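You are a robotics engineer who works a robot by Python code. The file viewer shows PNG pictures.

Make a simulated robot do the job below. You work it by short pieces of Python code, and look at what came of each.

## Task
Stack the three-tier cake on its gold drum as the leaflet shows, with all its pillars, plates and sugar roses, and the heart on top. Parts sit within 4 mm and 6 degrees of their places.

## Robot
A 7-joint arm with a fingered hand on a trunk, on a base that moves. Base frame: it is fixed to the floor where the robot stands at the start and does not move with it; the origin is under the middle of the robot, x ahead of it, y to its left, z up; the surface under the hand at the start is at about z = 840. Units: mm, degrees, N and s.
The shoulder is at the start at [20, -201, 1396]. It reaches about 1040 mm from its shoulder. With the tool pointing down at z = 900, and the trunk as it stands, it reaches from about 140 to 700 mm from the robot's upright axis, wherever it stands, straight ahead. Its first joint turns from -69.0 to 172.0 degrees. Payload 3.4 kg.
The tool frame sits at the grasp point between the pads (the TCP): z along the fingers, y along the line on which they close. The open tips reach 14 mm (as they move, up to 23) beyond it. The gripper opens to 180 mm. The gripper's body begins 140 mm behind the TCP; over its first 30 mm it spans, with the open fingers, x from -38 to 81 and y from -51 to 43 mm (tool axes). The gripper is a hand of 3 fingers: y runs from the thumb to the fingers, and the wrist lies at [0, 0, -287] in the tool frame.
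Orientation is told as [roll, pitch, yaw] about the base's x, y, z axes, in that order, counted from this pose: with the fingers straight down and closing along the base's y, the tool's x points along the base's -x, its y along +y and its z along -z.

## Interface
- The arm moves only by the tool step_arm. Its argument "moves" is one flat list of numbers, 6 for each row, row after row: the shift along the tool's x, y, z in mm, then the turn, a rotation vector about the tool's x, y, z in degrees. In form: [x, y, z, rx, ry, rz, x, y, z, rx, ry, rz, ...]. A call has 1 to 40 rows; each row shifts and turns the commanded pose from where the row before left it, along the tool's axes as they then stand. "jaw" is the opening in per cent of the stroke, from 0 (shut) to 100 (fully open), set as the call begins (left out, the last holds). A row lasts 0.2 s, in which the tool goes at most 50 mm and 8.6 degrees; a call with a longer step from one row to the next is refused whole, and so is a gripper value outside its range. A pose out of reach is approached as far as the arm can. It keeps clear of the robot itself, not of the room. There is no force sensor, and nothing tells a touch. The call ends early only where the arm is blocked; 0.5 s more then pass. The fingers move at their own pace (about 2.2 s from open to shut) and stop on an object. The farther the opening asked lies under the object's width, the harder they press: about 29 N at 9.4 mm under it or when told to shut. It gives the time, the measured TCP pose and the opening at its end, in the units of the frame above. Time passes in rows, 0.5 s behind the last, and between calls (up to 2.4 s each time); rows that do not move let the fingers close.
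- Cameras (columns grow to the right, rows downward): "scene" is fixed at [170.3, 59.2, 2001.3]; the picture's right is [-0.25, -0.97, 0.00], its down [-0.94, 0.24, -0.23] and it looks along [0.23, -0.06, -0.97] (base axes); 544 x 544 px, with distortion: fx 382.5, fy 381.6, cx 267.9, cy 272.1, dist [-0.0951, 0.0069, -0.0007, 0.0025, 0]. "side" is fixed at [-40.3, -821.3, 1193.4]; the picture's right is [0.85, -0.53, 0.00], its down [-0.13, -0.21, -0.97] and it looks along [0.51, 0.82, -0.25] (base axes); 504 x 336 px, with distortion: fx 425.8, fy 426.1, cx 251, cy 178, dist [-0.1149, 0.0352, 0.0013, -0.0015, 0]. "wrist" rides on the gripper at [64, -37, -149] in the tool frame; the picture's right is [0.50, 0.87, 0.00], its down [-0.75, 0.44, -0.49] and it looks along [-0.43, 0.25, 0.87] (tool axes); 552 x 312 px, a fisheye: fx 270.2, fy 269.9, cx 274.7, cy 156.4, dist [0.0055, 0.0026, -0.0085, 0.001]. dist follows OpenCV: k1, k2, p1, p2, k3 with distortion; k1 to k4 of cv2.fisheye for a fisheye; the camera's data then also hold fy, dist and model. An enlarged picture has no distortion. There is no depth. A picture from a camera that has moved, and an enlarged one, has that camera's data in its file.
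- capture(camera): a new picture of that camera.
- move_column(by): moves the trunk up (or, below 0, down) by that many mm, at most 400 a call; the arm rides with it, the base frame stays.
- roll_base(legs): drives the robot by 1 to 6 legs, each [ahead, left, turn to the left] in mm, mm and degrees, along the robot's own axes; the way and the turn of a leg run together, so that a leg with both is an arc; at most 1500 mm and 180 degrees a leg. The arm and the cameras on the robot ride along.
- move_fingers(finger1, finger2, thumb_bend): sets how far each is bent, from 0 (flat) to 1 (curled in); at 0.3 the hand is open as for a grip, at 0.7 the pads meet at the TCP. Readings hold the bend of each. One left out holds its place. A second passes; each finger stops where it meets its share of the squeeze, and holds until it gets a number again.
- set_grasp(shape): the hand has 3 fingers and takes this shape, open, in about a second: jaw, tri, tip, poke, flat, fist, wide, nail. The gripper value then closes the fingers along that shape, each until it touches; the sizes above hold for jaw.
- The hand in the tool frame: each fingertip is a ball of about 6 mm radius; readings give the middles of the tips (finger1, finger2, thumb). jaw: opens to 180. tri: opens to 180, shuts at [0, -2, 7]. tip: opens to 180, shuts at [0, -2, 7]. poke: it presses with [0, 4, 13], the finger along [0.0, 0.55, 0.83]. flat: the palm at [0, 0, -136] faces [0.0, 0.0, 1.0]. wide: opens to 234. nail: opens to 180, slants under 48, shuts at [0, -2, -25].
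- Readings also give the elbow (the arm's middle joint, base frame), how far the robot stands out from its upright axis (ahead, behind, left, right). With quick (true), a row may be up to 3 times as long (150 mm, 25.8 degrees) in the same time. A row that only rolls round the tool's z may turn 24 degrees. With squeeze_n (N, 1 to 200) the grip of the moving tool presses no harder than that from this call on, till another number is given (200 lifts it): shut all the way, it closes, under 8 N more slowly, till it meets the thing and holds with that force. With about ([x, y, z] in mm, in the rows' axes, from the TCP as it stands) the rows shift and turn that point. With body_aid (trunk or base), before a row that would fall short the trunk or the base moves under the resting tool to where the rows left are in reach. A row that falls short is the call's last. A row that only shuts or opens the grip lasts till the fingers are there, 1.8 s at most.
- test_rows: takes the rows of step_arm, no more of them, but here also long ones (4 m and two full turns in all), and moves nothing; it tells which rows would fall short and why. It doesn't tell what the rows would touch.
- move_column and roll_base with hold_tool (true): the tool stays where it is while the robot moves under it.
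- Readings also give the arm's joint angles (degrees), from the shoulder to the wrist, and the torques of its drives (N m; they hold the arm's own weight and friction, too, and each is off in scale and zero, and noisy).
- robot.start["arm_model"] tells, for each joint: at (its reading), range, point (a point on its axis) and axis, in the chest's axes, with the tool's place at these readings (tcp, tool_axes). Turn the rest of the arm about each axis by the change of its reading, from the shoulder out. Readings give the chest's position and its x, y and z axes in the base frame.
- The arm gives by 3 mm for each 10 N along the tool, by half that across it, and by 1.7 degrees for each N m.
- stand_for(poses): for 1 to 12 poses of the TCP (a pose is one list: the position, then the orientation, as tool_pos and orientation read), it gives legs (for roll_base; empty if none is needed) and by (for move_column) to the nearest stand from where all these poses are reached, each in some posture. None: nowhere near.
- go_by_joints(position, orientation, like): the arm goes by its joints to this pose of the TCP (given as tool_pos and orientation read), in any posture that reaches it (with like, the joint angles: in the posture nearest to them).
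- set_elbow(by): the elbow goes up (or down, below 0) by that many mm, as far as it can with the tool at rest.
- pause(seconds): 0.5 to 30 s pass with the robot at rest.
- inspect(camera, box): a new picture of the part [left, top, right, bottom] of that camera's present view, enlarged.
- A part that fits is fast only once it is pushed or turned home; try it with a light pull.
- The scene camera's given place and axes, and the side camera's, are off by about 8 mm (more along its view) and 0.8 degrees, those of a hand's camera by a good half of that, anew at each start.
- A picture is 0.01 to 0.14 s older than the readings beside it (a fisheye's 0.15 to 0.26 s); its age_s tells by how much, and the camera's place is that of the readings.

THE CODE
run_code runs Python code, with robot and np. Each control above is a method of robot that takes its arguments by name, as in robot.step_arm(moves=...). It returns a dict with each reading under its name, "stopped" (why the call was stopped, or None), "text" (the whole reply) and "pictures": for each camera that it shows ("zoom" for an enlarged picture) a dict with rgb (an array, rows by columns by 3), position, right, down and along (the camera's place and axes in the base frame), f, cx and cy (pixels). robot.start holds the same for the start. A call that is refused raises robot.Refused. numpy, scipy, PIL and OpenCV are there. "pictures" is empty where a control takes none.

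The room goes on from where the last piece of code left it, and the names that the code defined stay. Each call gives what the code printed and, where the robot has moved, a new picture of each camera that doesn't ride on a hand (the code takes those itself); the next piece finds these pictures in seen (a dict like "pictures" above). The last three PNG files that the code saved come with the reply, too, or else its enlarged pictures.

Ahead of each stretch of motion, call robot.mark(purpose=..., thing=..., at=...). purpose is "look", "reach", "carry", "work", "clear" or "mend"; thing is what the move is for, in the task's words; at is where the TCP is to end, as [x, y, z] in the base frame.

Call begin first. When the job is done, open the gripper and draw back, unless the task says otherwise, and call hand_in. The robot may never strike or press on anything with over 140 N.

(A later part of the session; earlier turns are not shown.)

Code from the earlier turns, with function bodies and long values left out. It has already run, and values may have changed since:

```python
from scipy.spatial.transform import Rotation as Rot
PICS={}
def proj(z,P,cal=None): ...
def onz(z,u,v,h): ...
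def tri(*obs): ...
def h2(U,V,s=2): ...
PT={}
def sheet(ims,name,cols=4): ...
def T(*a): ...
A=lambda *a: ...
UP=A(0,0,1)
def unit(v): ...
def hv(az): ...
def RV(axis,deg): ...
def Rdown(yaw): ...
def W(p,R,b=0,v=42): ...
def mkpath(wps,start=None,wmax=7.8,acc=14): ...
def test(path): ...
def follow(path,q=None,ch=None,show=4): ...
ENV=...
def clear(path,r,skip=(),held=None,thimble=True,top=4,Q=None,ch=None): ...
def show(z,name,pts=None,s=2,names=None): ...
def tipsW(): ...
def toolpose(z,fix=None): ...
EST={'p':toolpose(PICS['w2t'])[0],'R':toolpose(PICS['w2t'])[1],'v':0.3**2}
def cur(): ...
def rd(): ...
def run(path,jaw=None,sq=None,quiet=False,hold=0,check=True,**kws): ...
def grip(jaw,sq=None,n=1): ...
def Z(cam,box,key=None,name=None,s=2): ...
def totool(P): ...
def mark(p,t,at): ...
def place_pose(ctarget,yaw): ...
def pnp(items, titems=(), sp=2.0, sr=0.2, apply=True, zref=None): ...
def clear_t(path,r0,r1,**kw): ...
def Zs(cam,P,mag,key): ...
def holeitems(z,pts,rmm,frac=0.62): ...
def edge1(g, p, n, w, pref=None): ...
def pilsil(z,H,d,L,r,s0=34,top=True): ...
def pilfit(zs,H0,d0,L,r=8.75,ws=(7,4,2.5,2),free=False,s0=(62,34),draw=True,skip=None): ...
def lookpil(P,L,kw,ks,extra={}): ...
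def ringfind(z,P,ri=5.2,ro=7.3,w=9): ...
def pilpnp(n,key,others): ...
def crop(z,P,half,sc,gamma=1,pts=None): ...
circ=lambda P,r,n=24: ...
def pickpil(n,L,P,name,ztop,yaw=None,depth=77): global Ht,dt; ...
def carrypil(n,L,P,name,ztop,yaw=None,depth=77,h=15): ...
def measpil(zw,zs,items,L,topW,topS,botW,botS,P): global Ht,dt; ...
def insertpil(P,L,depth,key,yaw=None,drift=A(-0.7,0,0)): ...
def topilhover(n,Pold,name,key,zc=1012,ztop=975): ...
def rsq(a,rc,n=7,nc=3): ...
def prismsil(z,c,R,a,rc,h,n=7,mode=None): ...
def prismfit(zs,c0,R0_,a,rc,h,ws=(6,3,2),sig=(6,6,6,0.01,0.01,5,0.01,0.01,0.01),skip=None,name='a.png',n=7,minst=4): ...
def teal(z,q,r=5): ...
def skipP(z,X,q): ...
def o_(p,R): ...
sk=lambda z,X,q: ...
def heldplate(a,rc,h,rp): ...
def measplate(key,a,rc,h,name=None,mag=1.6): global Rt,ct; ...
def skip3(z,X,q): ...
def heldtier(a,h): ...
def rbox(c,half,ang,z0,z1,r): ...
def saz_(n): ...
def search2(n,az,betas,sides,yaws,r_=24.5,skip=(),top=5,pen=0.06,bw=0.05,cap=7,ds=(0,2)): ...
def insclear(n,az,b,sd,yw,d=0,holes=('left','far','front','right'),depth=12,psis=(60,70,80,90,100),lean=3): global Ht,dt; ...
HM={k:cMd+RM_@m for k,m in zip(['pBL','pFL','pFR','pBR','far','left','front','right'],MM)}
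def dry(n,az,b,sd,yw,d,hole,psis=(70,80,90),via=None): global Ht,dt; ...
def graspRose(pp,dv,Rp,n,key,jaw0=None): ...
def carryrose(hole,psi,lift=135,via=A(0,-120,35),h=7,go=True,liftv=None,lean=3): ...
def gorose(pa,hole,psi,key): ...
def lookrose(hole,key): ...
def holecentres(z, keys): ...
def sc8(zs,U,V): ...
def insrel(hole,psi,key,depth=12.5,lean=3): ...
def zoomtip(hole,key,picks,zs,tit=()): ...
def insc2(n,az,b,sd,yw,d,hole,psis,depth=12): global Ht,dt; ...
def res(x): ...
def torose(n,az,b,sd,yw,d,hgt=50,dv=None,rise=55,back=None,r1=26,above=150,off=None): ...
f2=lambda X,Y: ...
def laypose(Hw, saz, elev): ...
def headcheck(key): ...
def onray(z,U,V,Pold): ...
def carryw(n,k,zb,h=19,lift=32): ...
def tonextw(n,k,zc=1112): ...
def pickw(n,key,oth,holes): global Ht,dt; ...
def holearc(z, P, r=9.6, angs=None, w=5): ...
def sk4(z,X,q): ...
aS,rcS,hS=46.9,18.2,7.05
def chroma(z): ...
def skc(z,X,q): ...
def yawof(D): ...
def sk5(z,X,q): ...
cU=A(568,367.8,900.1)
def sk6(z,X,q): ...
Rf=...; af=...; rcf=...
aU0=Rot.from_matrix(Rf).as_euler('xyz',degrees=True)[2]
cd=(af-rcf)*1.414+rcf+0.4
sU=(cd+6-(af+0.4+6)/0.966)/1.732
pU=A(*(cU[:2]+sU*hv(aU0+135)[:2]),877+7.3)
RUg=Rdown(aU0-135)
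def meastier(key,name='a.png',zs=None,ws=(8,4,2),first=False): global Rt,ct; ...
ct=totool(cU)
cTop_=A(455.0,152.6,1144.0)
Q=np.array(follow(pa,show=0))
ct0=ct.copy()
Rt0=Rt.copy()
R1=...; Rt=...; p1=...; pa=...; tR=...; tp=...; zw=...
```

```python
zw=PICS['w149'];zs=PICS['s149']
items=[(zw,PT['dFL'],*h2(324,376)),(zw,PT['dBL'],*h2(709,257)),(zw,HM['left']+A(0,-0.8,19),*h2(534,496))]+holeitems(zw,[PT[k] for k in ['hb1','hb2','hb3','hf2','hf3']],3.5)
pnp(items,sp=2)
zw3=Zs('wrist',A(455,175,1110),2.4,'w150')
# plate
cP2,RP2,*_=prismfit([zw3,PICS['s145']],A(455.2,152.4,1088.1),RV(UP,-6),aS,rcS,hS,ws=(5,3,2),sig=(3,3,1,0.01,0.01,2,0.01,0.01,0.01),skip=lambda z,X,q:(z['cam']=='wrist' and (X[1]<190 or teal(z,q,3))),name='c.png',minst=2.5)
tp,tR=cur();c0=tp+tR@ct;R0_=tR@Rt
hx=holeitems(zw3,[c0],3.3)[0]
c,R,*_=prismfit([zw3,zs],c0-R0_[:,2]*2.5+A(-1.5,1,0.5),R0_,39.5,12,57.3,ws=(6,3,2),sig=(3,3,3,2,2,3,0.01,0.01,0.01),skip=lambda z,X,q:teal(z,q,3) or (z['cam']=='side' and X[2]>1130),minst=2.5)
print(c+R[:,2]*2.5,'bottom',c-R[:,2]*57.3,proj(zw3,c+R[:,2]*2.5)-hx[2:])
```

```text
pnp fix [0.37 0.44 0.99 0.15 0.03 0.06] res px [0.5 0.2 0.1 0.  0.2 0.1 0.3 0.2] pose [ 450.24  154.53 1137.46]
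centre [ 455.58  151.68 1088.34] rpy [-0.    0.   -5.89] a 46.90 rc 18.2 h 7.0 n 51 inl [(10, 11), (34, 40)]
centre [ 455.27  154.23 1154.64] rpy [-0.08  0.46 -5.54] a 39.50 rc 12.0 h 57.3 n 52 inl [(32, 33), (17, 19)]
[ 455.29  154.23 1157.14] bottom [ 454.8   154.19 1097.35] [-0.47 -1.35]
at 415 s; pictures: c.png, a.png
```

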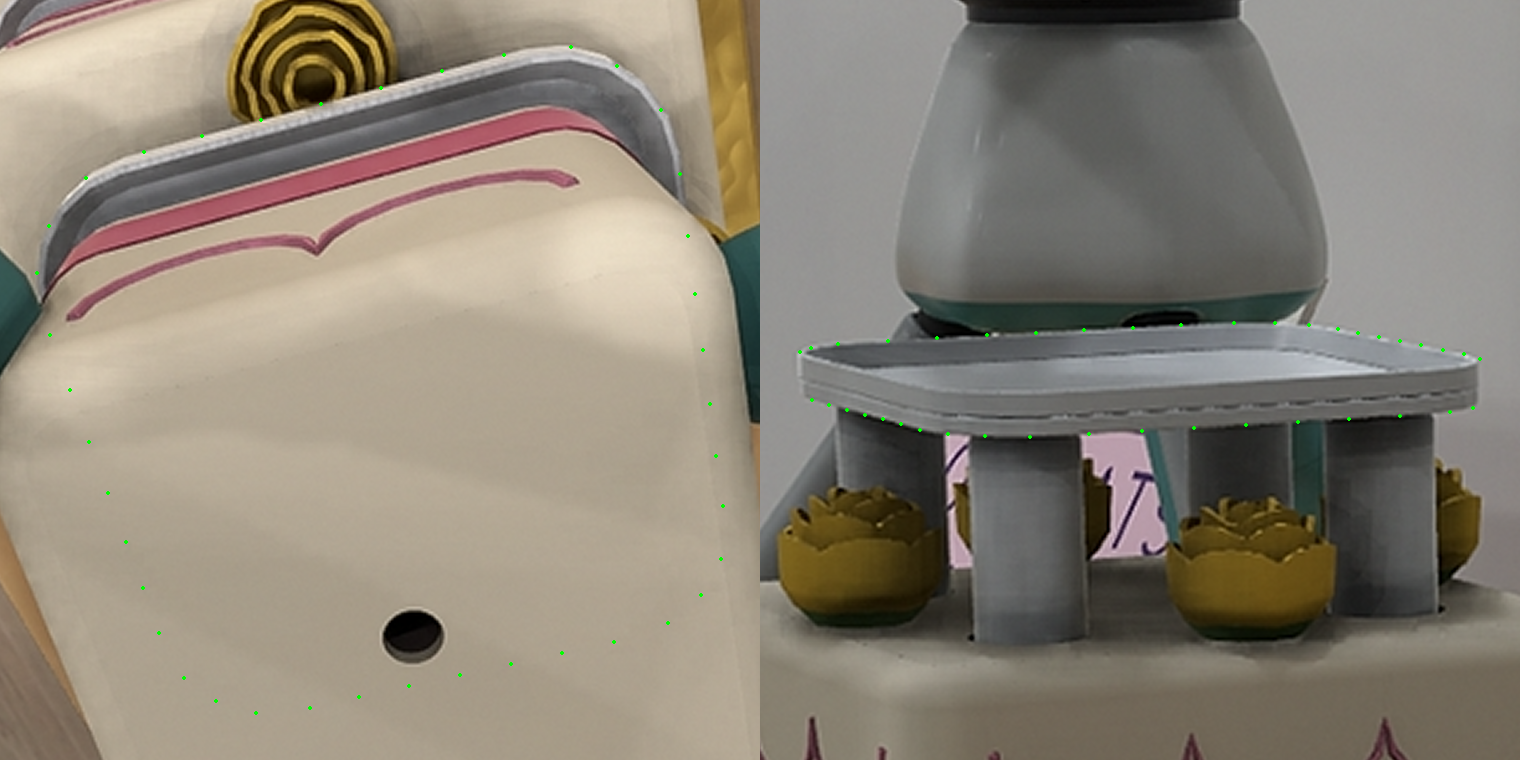

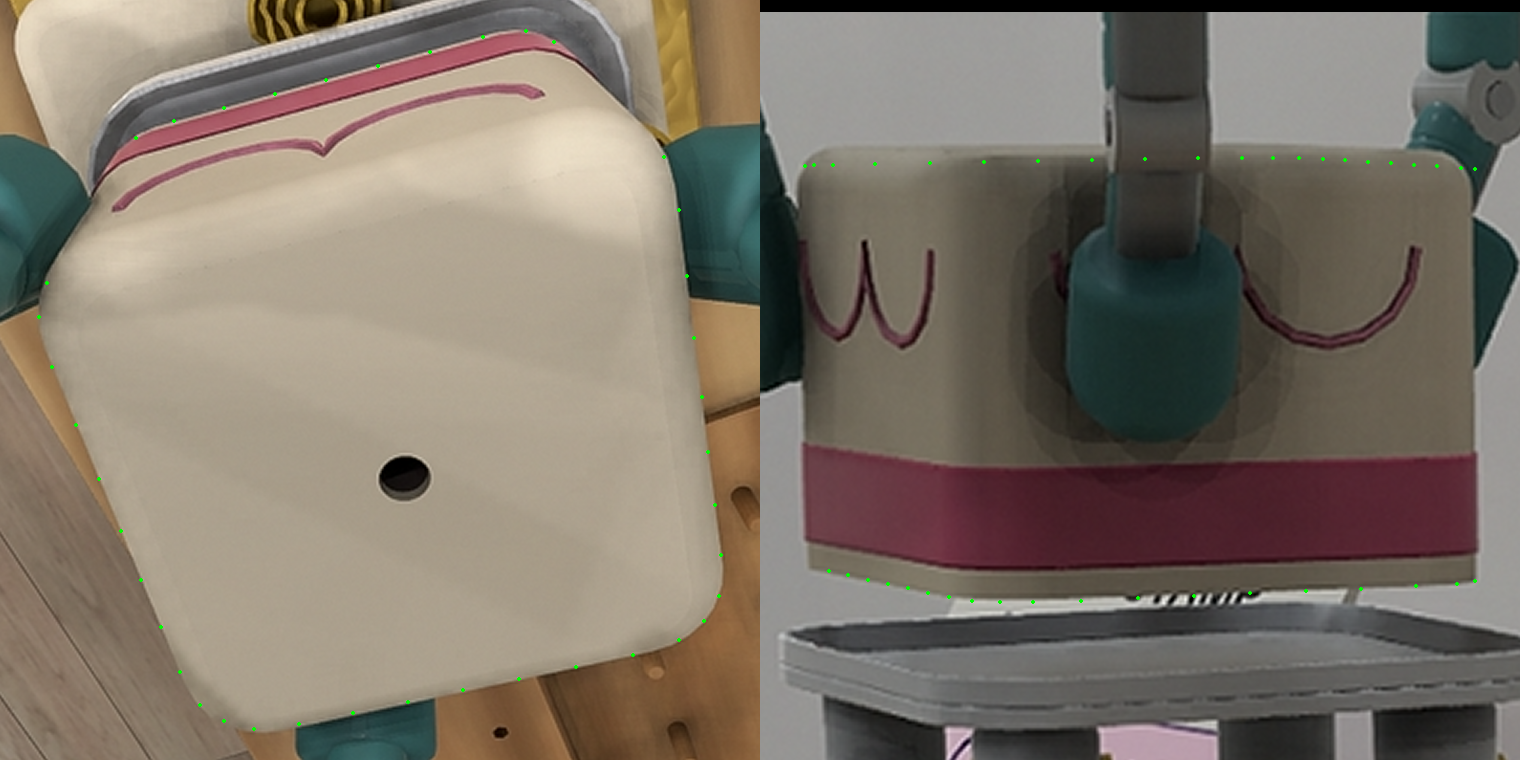

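```python
topc=A(455.3,154.2,1157.15);botc=A(454.3,154.45,1097.35);zu=unit(topc-botc);xu=unit(hv(-5.55)-zu*(hv(-5.55)@zu));Rw=np.array([xu,np.cross(zu,xu),zu]).T
ct,Rt=totool(topc),cur()[1].T@Rw
cTop_=A(455.1,152.5,1144.0)
p1,R1=place_pose(cTop_+UP*6.5,-5.85);p2,R2=place_pose(cTop_-UP*0.5,-5.85)
r=run(mkpath([W(p1,R1,1.5,3.5),W(p2,R2,0,2.5)]),hold=2,check=False)
zs=Zs('side',A(455,153,1105),6,'s151');show(zs,'b.png')
zw3=Zs('wrist',A(455,175,1110),2.4,'w151');tp,tR=cur();show(zw3,'a.png',{'h':tp+tR@ct})
```

```text
t 416.3 stopped None pos [450.4, 152.7, 1124.5] ori [0.8, 0.7, -140.7] open 84.9 q [ 80.  59. -81. 127.  85. -93. 118.] elb [ 216. -131. 1394.]
  read-plan [ 0.03 -0.07  0.77] rot [ 0.12 -0.3  -0.26] tips [[43.2, 24.1, 7.6], [-37.9, 21.4, 7.0], [0.4, -50.9, 7.1]]
at 416 s; pictures: scene, side, b.png, a.png
```

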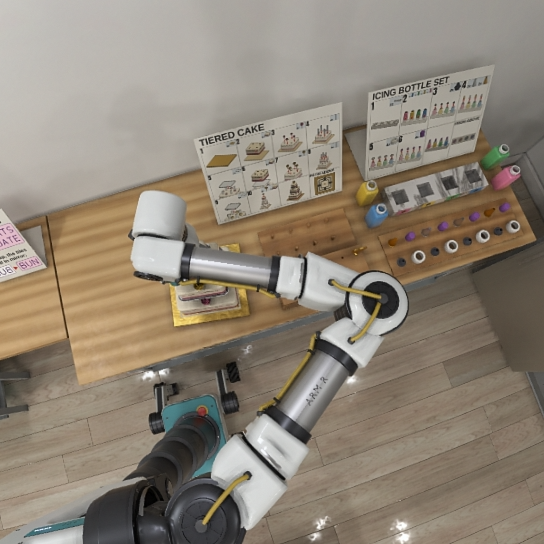

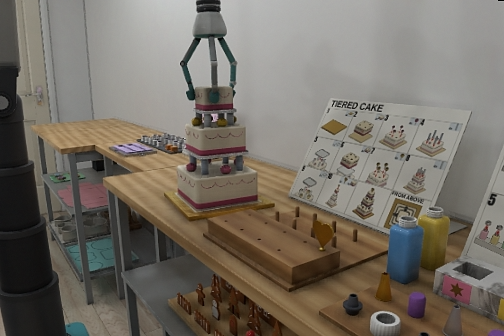

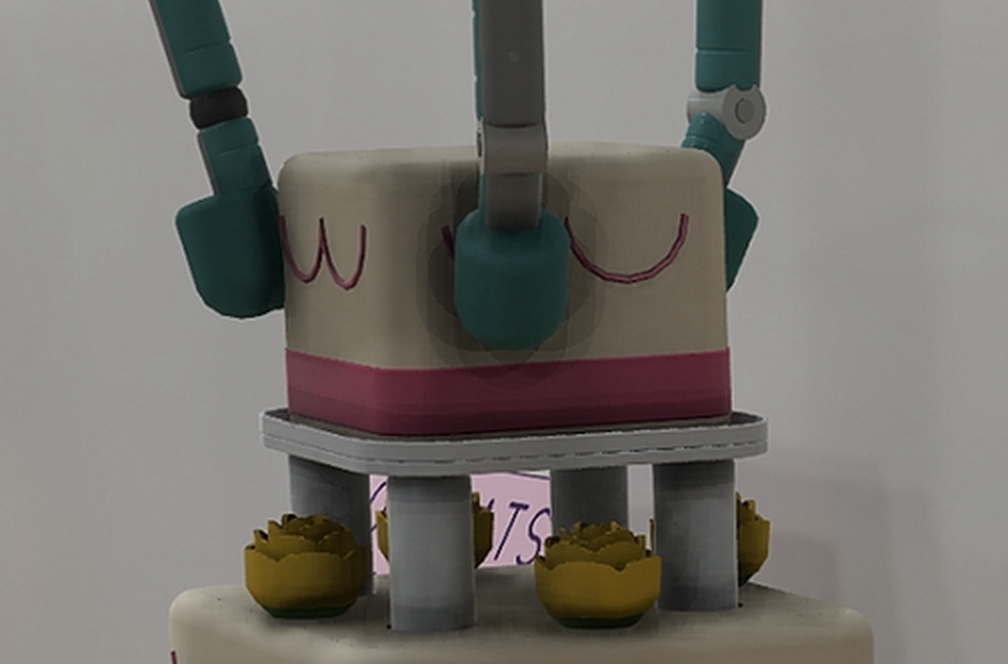

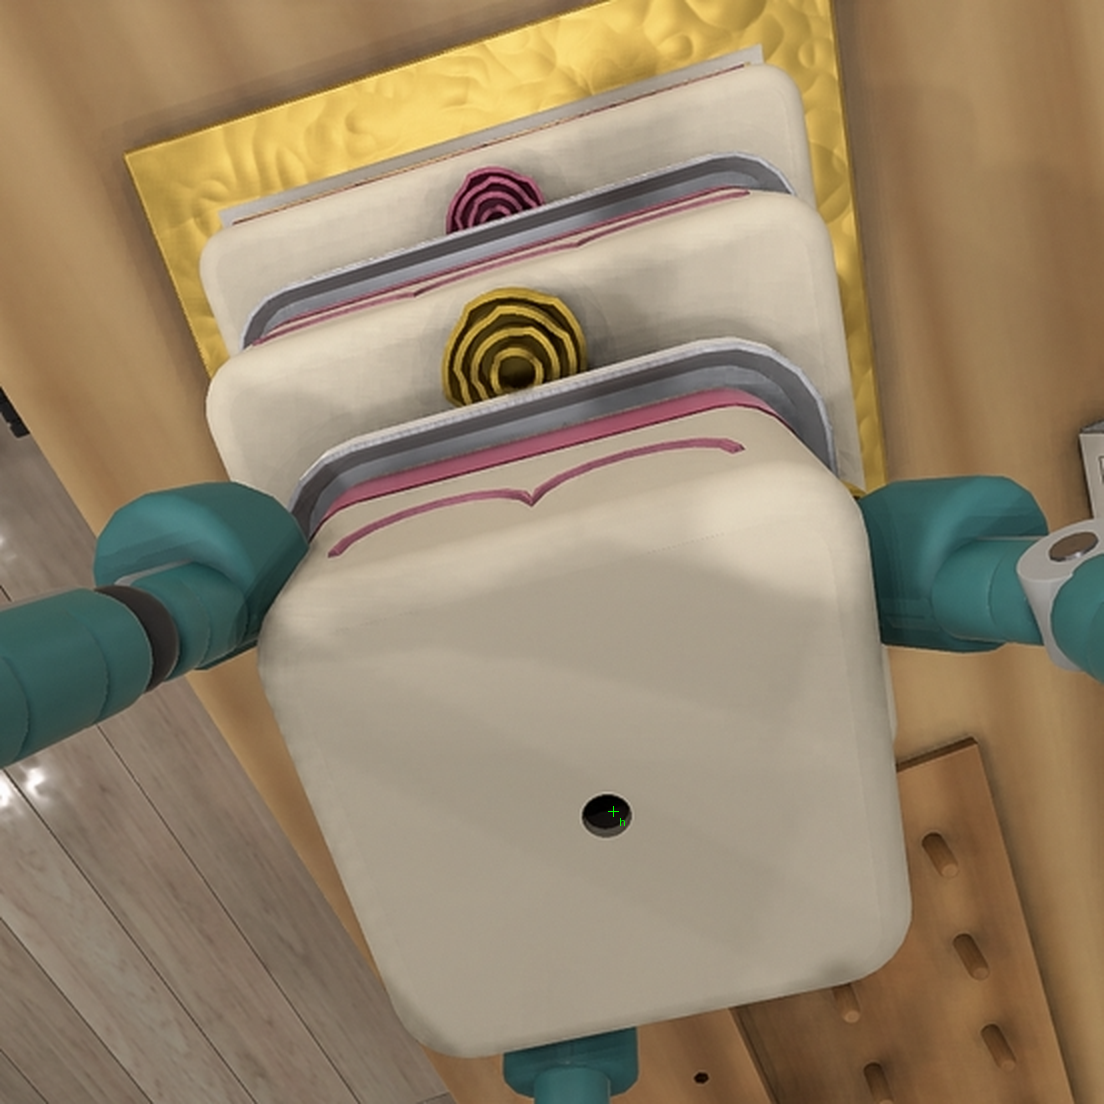

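```python
Hc=A(422,-308,905)
zs=Zs('side',Hc,6,'s152');zc=Zs('scene',Hc,6,'c152')
show(zs,'a.png',{'b':A(422,-308,880),'t':A(422,-308,935)});show(zc,'b.png',{'b':A(422,-308,880),'t':A(422,-308,935)})
ims=[]
for k in ['wH1','wH2','wH3','wH4']:
    if k in PICS: ims.append(crop(PICS[k],Hc,200,1.9,pts=[((0,255,0),[A(422,-308,880),A(422,-308,935)])]))
sheet(ims,'c.png',2)
```

```text
at 416 s; pictures: a.png, b.png, c.png
```

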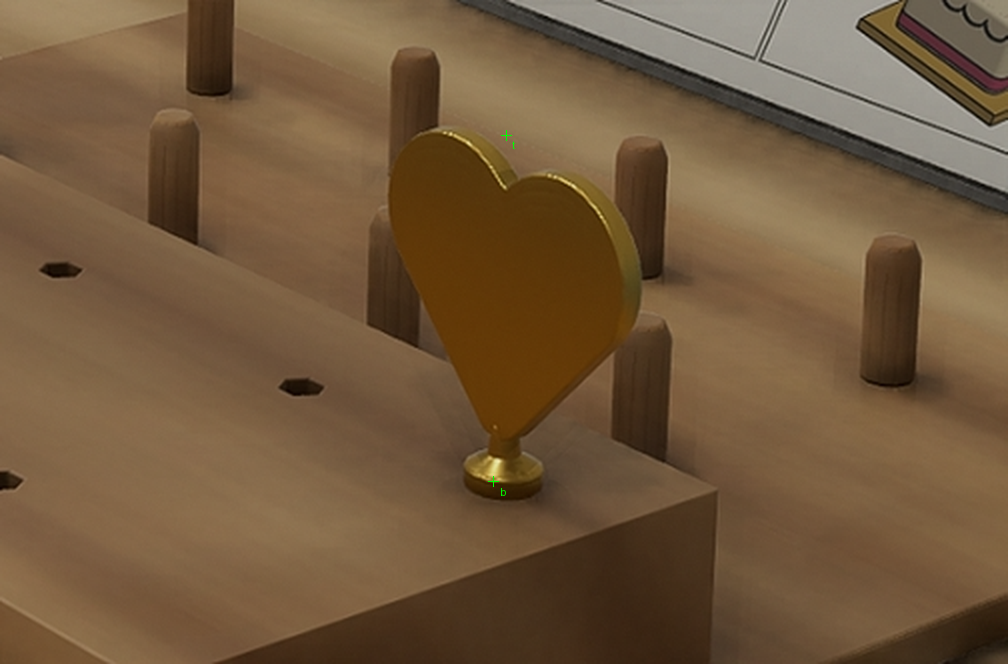

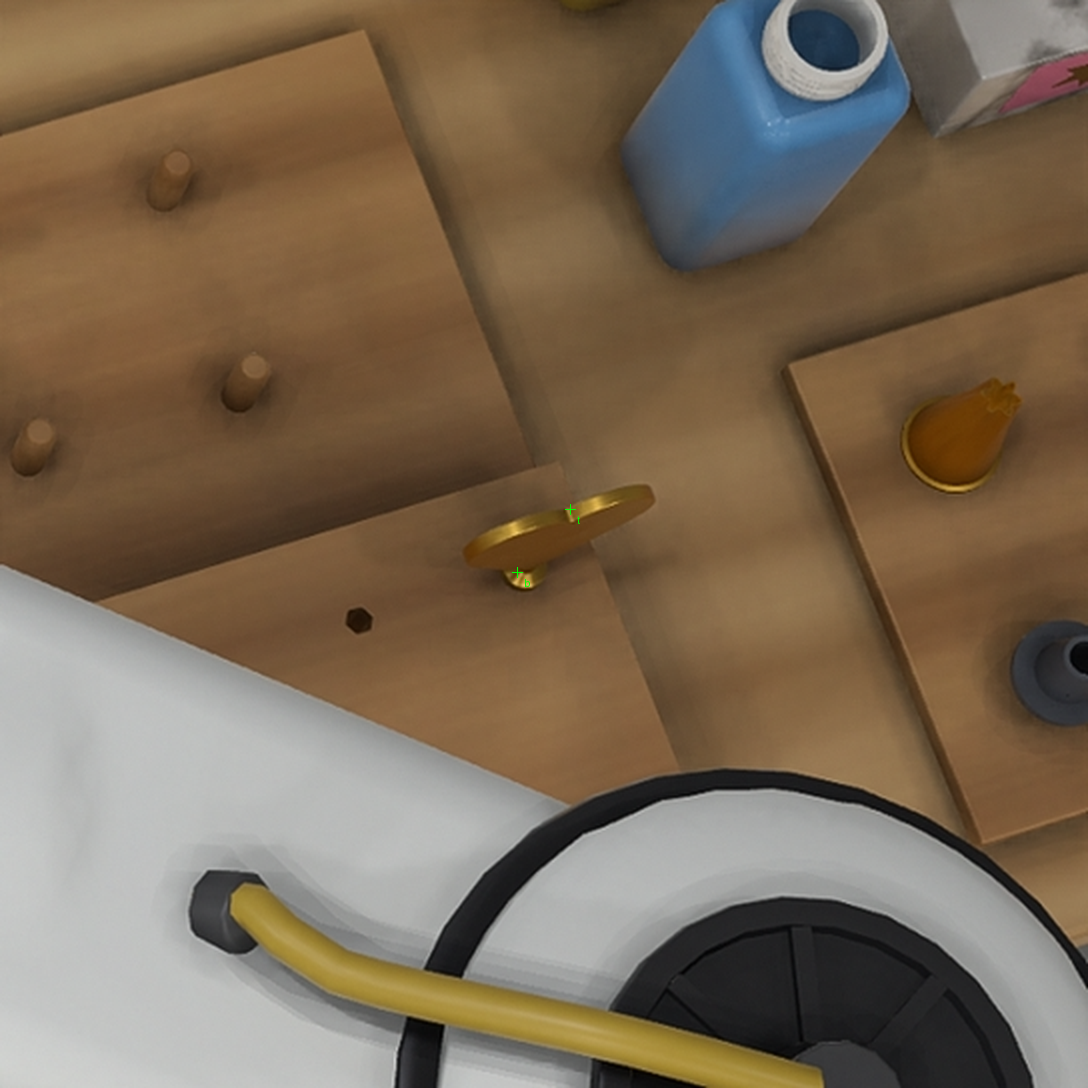

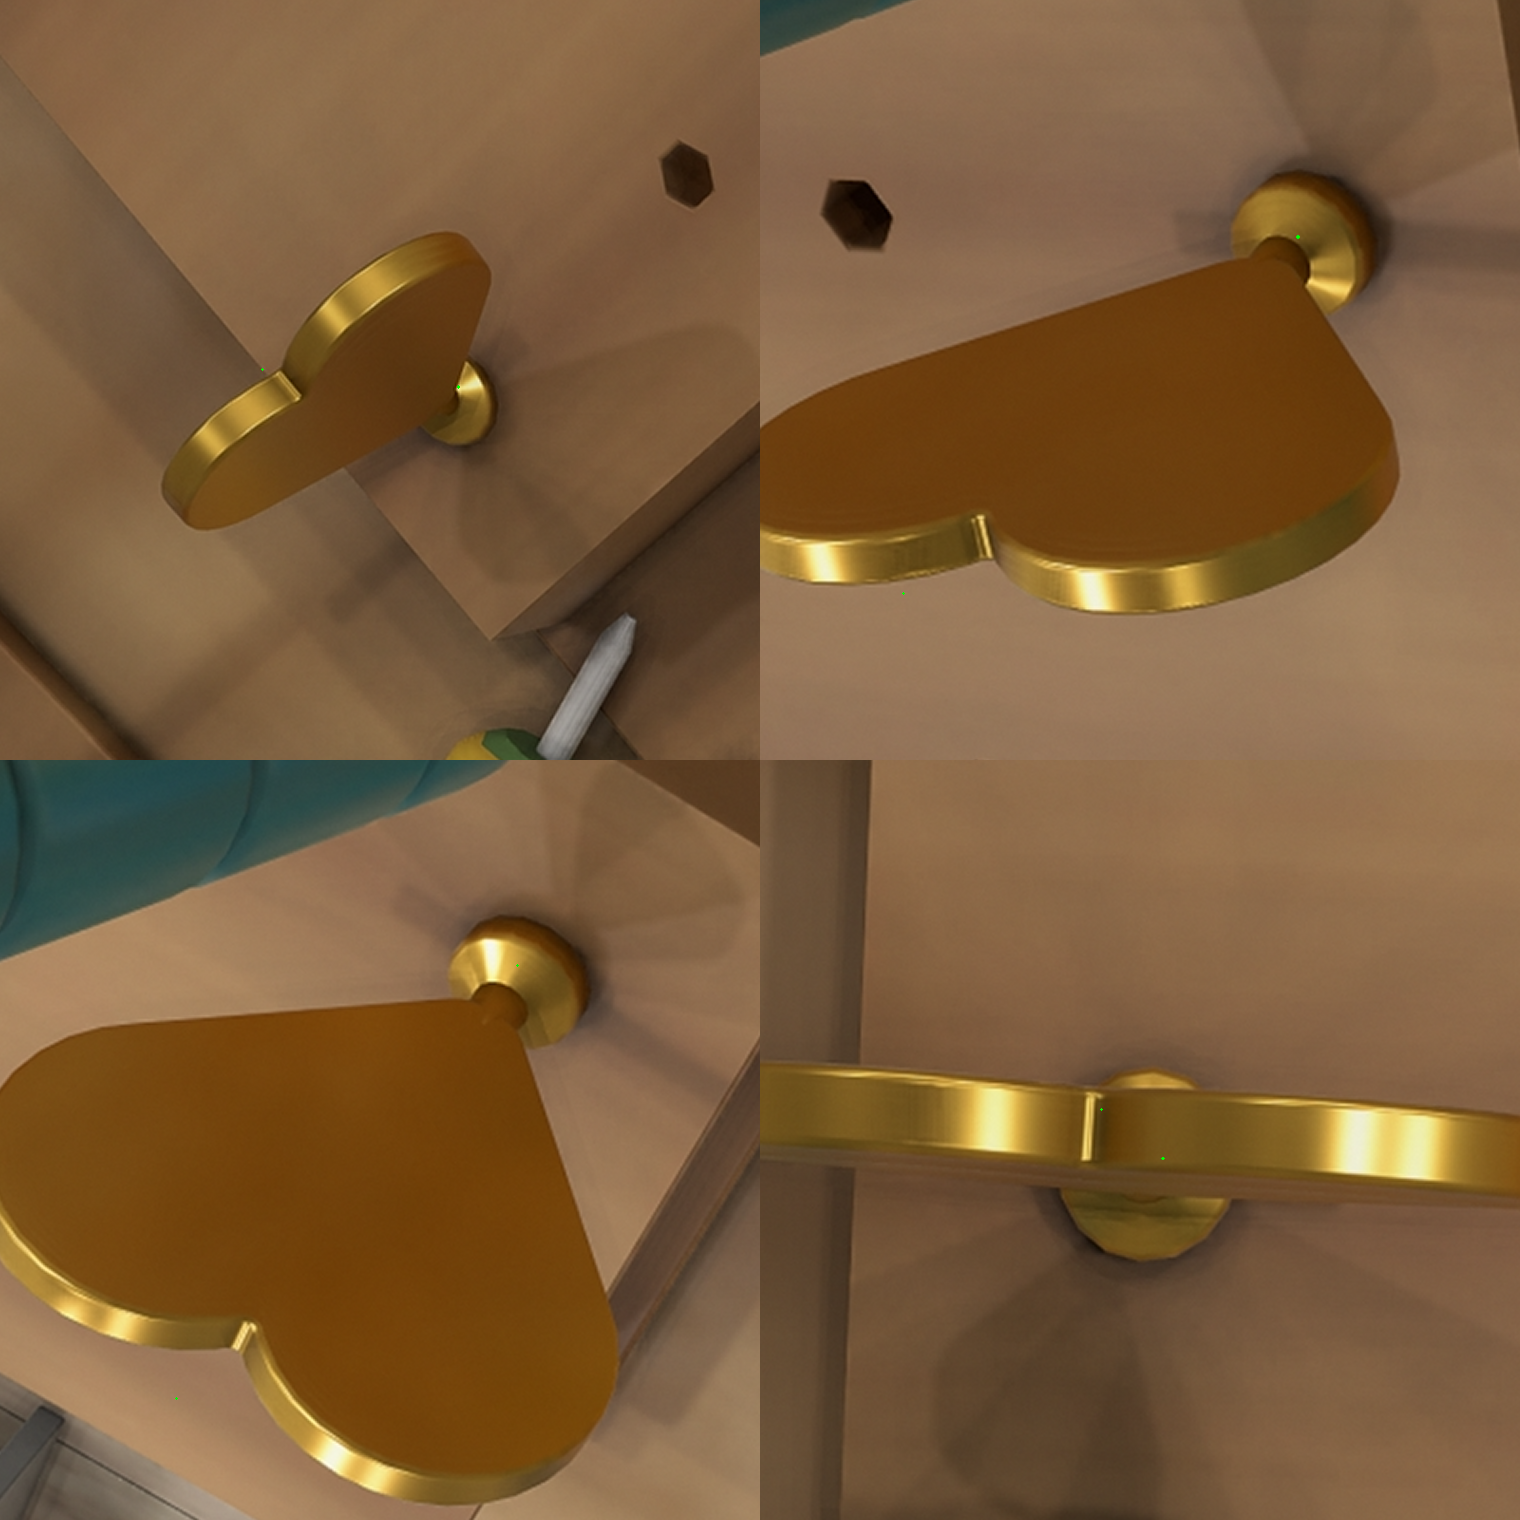

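```python
print('collar',onz(zs,*h2(503,483),880.1), onz(zc,*h2(524,573),881))
print('notch',T(('s152',513,183),('c152',571,516)))
print('lobeL',T(('s152',446,129),('c152',520,520)),'lobeR',T(('s152',560,172),('c152',620,490)))
print('L',onz(zc,*h2(464,553),917),'R',onz(zc,*h2(654,494),917))
for k in ['wH1','wH2','wH3','wH4']: print(k,toolpose(PICS[k])[0])
z=Z('scene',[262,150,346,234],'c153')[0];show(z,'a.png')
z=Z('side',[340,170,440,237],'s153')[0];show(z,'b.png')
```

```text
collar [ 422.72 -309.22  880.1 ] [ 421.34 -309.24  881.  ]
notch (array([ 422.  , -309.9 ,  928.17]), array([0., 0.]))
lobeL (array([ 422.58, -295.38,  932.28]), array([0.9, 0.9])) lobeR (array([ 422.75, -320.97,  933.76]), array([1.5, 1.5]))
L [ 422.31 -284.64  917.  ] R [ 424.69 -335.78  917.  ]
wH1 [ 555.79 -256.17 1004.89]
wH2 [ 461.88 -361.44  915.02]
wH3 [ 498.08 -340.34  911.73]
wH4 [ 479.09 -303.42  916.52]
at 416 s; pictures: a.png, b.png
```

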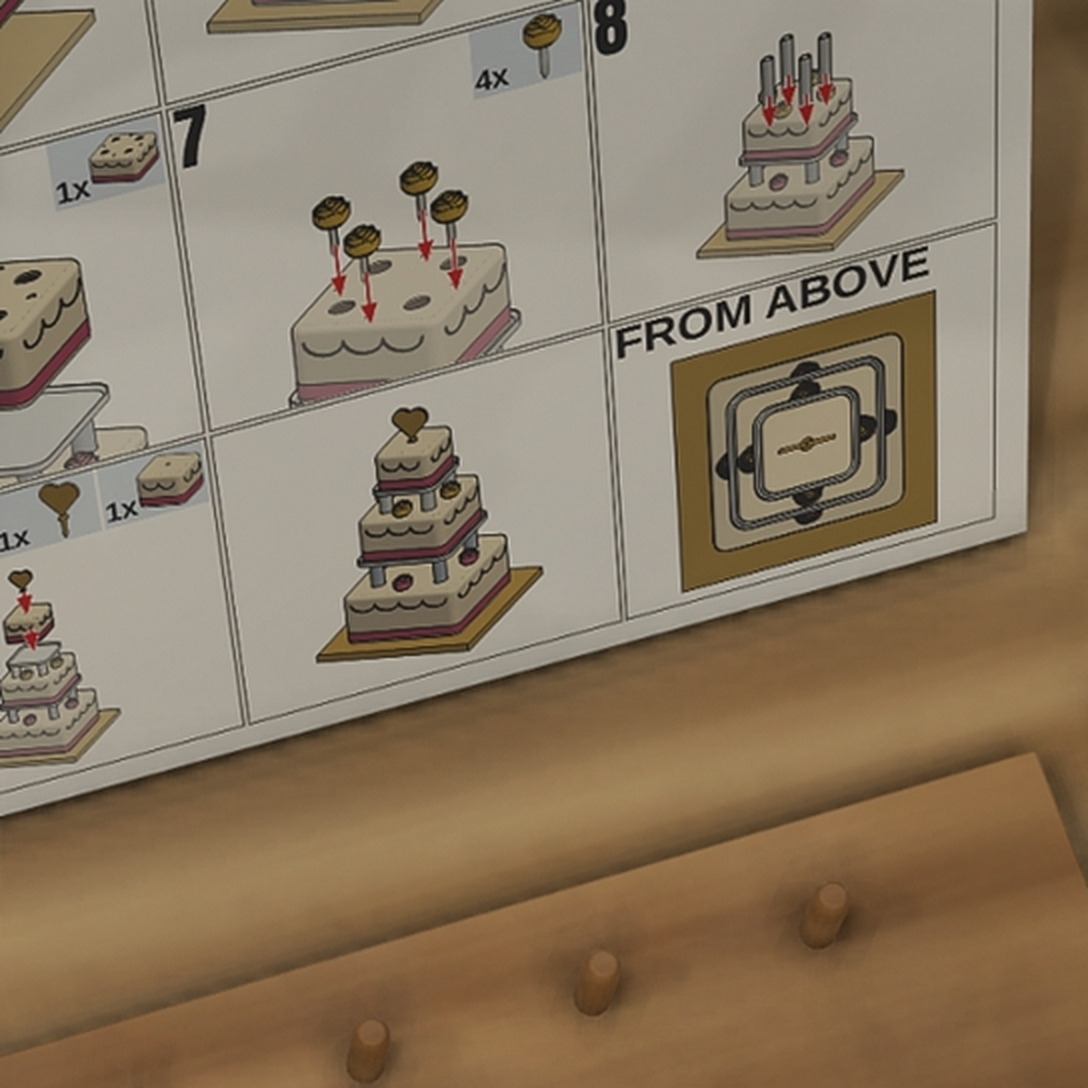

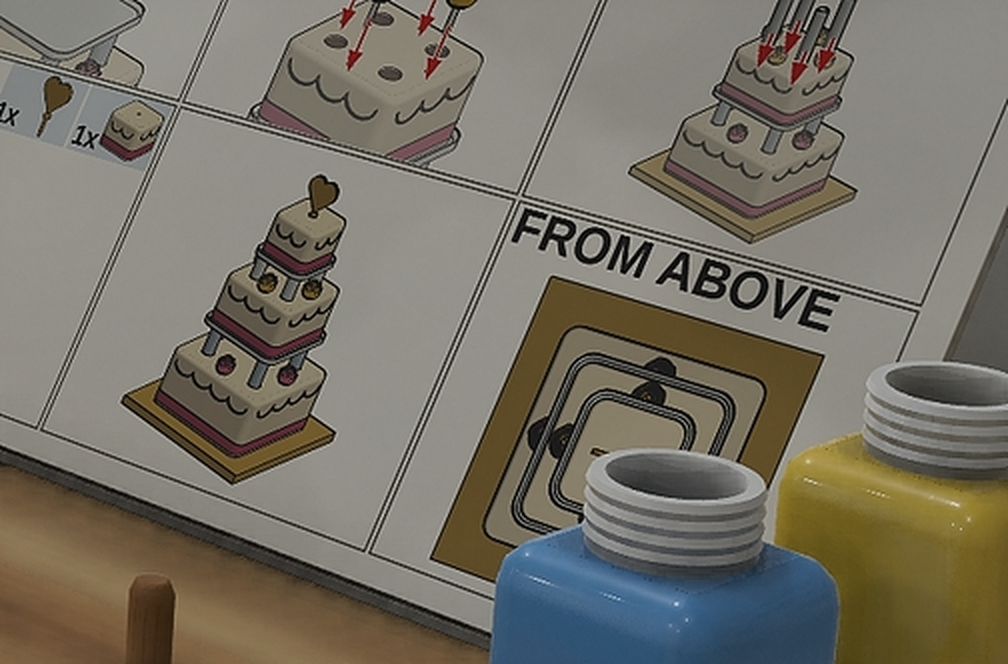

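```python
ENV['topT']=rbox(A(455.1,152.4,0),(39.5,39.5),-5.85,1084,1144.2,5)
Hb=A(422.5,-309.4,880.1);hyaw=2.5
RH=Rdown(hyaw-90);pH=Hb+hv(hyaw)*2.6+A(0,0,33+7.3)
tp,tR=cur()
mark('clear','top tier',tp+A(0,0,48))
grip(112/2.34)
Rm=tR@Rot.from_rotvec(Rot.from_matrix(tR.T@RH).as_rotvec()*0.1).as_matrix()
pa0=mkpath([W(tp+A(0,0,40),tR,8,22),W(tp+A(0,-12,52),tR,0,22)])
print(clear(pa0,63,thimble=False,top=2))
r=run(pa0,check=False)
tp,tR=cur();hov=pH+A(0,0,45)
pa=mkpath([W(A(tp[0]-10,30,tp[2]),tR@Rot.from_rotvec(Rot.from_matrix(tR.T@RH).as_rotvec()*0.25).as_matrix(),50,42),W(hov+A(0,10,70),RH,55,42),W(hov,RH,0,22)])
Q=np.array(follow(pa,show=4));print(len(pa),clear_t(pa,63,26,thimble=False),clear(pa,26,thimble=False,Q=Q),test(pa))
print(clear([(pH,RH)],26,thimble=False,top=4))
```

```text
grip: t 417.7 open 110.4 tips [[54.1, 31.0, 6.9], [-53.4, 30.9, 6.9], [0.5, -63.2, 7.4]] pos [450.9, 152.7, 1124.2] None
[(6.5, 'topT', 'f2_0', 1), (21.5, 'plateS', 'f2_0', 0)]
t 419.0 stopped None pos [451.7, 140.1, 1175.9] ori [0.7, 0.8, -140.7] open 110.4 q [ 85.  60. -77. 126.  91. -98. 117.] elb [ 209. -137. 1411.]
  read-plan [ 1.24 -0.77  0.28] rot [ 0.2  -0.14 -0.13] tips [[54.1, 31.0, 6.9], [-53.4, 30.9, 6.9], [0.5, -63.2, 7.4]]
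0 [ 451.  141. 1176.] [ 85.  61. -78. 126.  92. -97. 115.] elb [ 208. -136. 1414.] 
4 [ 441.   22. 1169.] [ 86.  75. -80. 123.  92. -95.  85.] elb [ 128. -177. 1421.] 
8 [ 433. -129. 1108.] [ 80.  84. -84. 109.  88. -86.  44.] elb [  69. -193. 1417.] 
12 [ 426. -276. 1042.] [ 75.  83. -87.  84.  89. -77.   3.] elb [  75. -192. 1406.] 
16 [ 425. -309.  965.] [ 68.  77. -90.  72.  92. -68.  -8.] elb [ 104. -182. 1383.] 
17 [(17.7, 'topT', 'f2_0', 2), (19.5, 'heart', 'f0_0', 16), (71.7, 'block', 'f0_0', 16), (73.2, 'plateS', 'f2_0', 0), (74.8, 'blue', 'f1_1', 16)] [(17.5, 'topT', 'f2_0', 0), (19.5, 'heart', 'f0_0', 16), (71.7, 'block', 'f0_0', 16), (73.5, 'plateS', 'f2_0', 0)] every row is in reach
[(5.7, 'heart', 'f0_0', 0), (26.7, 'block', 'f0_0', 0), (53.9, 'blue', 'f1_1', 0), (59.4, 'tray', 'f0_0', 0)]
at 419 s; pictures: scene, side
```

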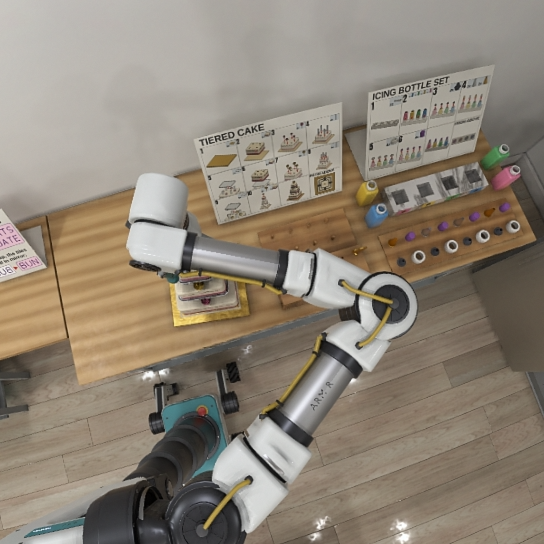

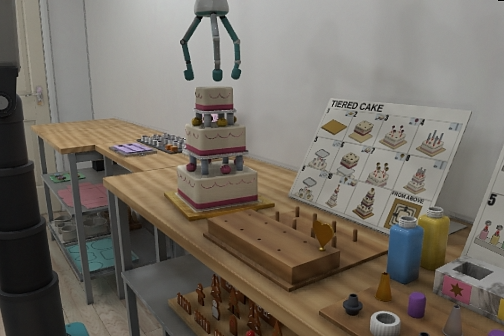

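```python
mark('reach','heart',pH)
r=run(pa,jaw=40/2.34,hold=3)
zw=Zs('wrist',Hb+A(0,10,25),2.2,'w154');zs=Zs('side',A(455,153,1110),6,'s154');zc=Zs('scene',A(455,153,1100),6,'c154')
show(zw,'a.png',{'b':Hb,'n':A(422,-309.9,928.2),**{k:PT[k] for k in ['hb3','hf3','hb2','hf2']}});show(zs,'b.png',{'h':A(455.1,152.5,1144.1)});show(zc,'c.png',{'h':A(455.1,152.5,1144.1)})
```

```text
t 423.6 stopped None pos [426.9, -308.7, 963.8] ori [0.1, 0.0, -87.3] open 39.9 q [ 64.  78. -85.  75.  90. -69.  -5.] elb [  97. -187. 1385.]
  read-plan [ 1.8   0.59 -1.6 ] rot [ 0.  -0.1  0.2] tips [[23.3, 13.1, 7.0], [-22.3, 12.6, 7.2], [0.2, -25.6, 6.7]]
at 424 s; pictures: scene, side, a.png, b.png, c.png
```

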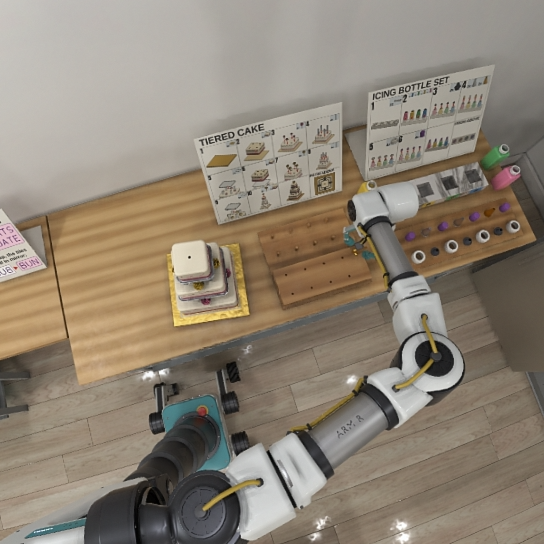

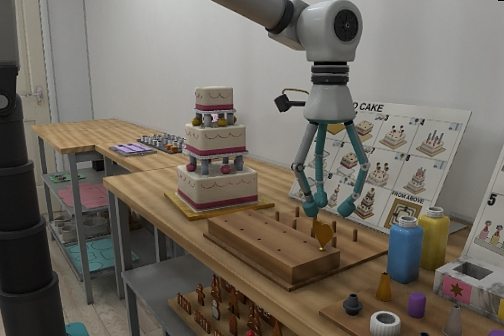

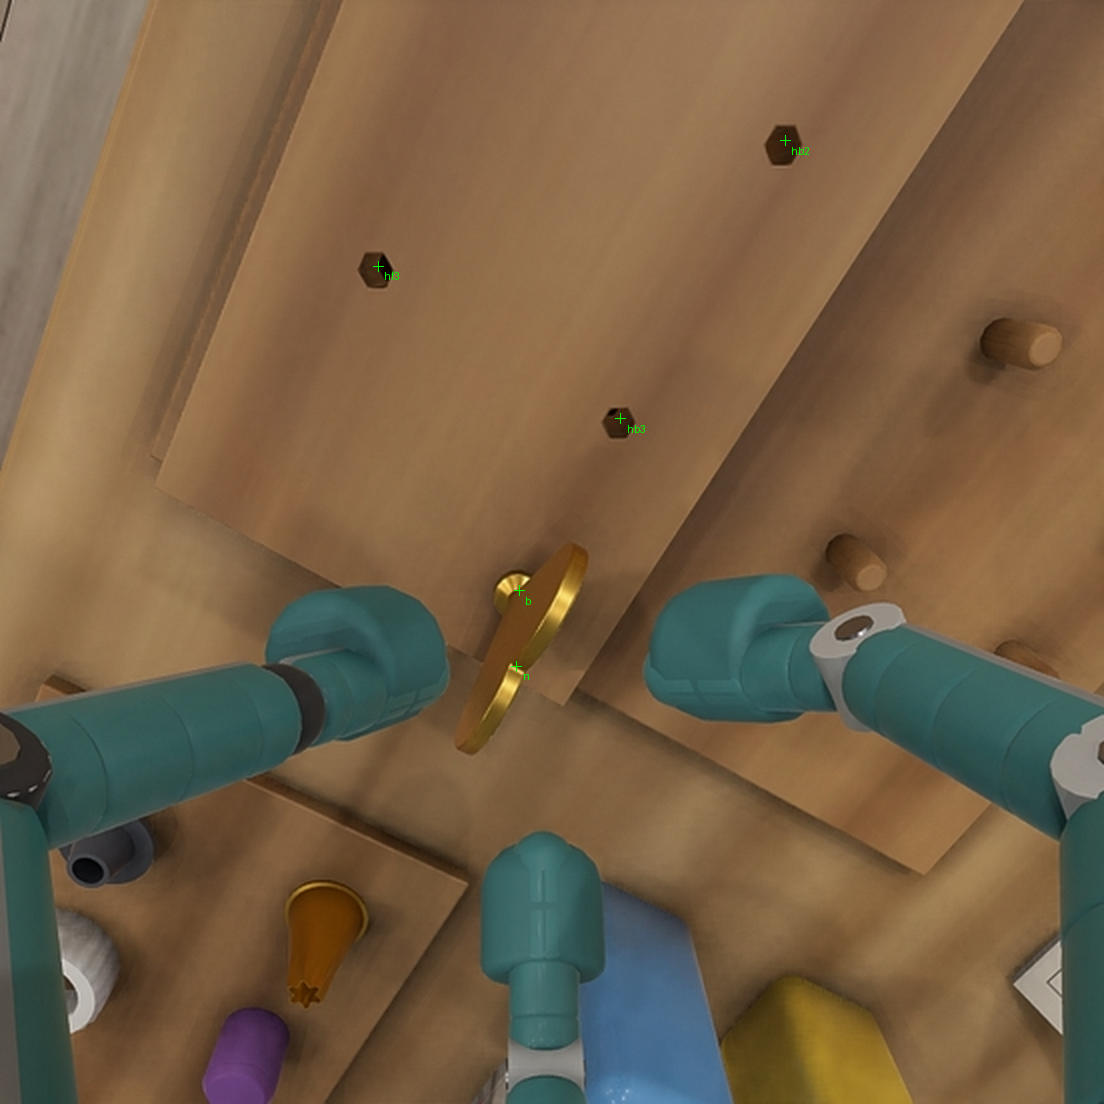

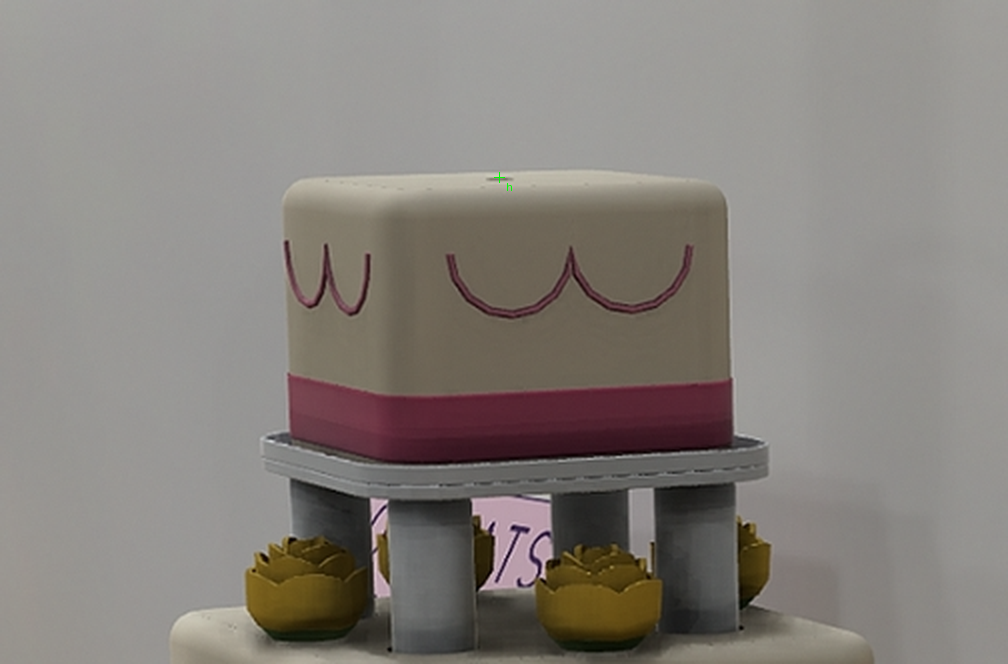

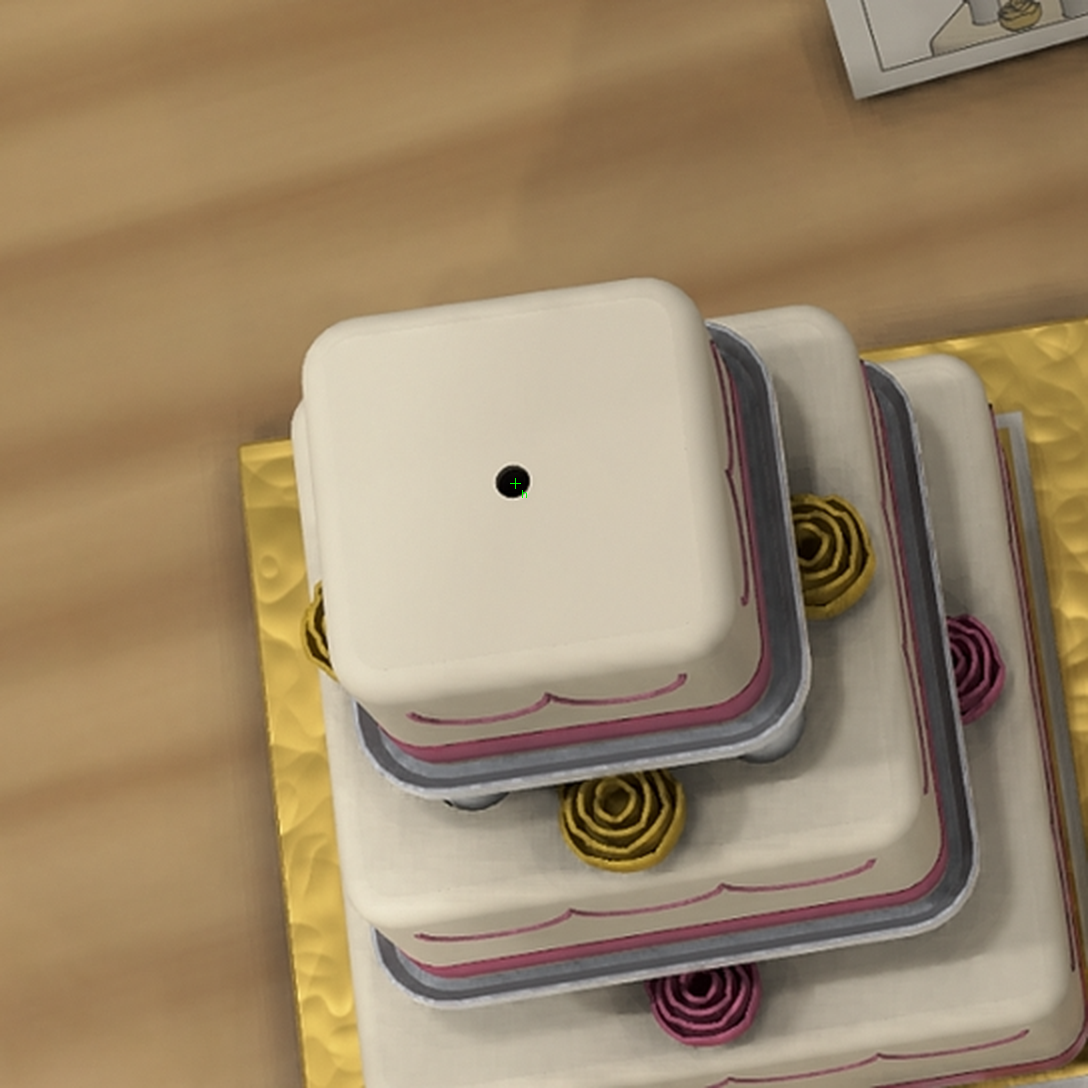

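```python
PH=T(('c154',513,481.5),('s154',499,179));print('top hole',PH);PH=PH[0]
zw=PICS['w154']
pnp([(zw,PT[k],*h2(U,V)) for k,U,V in [('hb2',783,145),('hf3',375.5,270),('hb3',618.5,423)]],sp=1.5,sr=0.15)
n_=tri((zw,*h2(517,668)),(PICS['s152'],*h2(513,183)));print('notch',n_)
Lw=onz(zw,*h2(580,546),917);Rw_=onz(zw,*h2(464,752),925);print(Lw,Rw_,np.degrees(np.arctan2(*(Lw-Rw_)[1::-1]))-90)
print('collar',onz(zw,*h2(515,594),881.5))
pH=A(422.4,-309.7,880.1)+hv(hyaw)*2.6+A(0,0,33+7.3)
r=run(mkpath([W(pH+UP*28,RH,6,14),W(pH,RH,0,10)]),check=False,hold=1)
r=grip(0,8,n=2)
zw=Zs('wrist',Hb+A(0,0,25),3,'w155');zs=Zs('side',Hb+A(0,0,25),6,'s155')
show(zw,'a.png',{'b':Hb,'n':n_[0],**{k:PT[k] for k in ['hb3','hf3']},**tipsW()});show(zs,'b.png',{'b':Hb,'n':n_[0],**tipsW()})
```

```text
top hole (array([ 455.5 ,  153.02, 1143.77]), array([0.3, 0.3]))
pnp fix [ 0.07  0.88 -0.66  0.   -0.    0.02] res px [0.1 0.1 0.1] pose [ 426.8  -308.08  963.88]
notch (array([ 422.36, -309.32,  927.86]), [0.11457699028831025, 0.1145769902884211])
[ 421.32 -284.25  917.  ] [ 423.57 -332.4   925.  ] 2.680697566304076
collar [ 421.74 -309.19  881.5 ]
t 425.4 stopped None pos [425.1, -311.0, 922.7] ori [0.1, 0.0, -87.3] open 39.9 q [ 60.  75. -86.  71.  91. -64.  -7.] elb [ 111. -180. 1368.]
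  read-plan [ 0.1  -1.41  2.3 ] rot [ 0.  -0.1  0.2] tips [[23.3, 13.1, 7.0], [-22.3, 12.6, 7.2], [0.2, -25.6, 6.7]]
grip: t 427.5 open 3.4 tips [[4.9, 4.1, 6.9], [-4.6, 3.2, 7.6], [-0.1, -8.4, 7.0]] pos [425.0, -311.1, 922.7] None
at 427 s; pictures: scene, side, a.png, b.png
```

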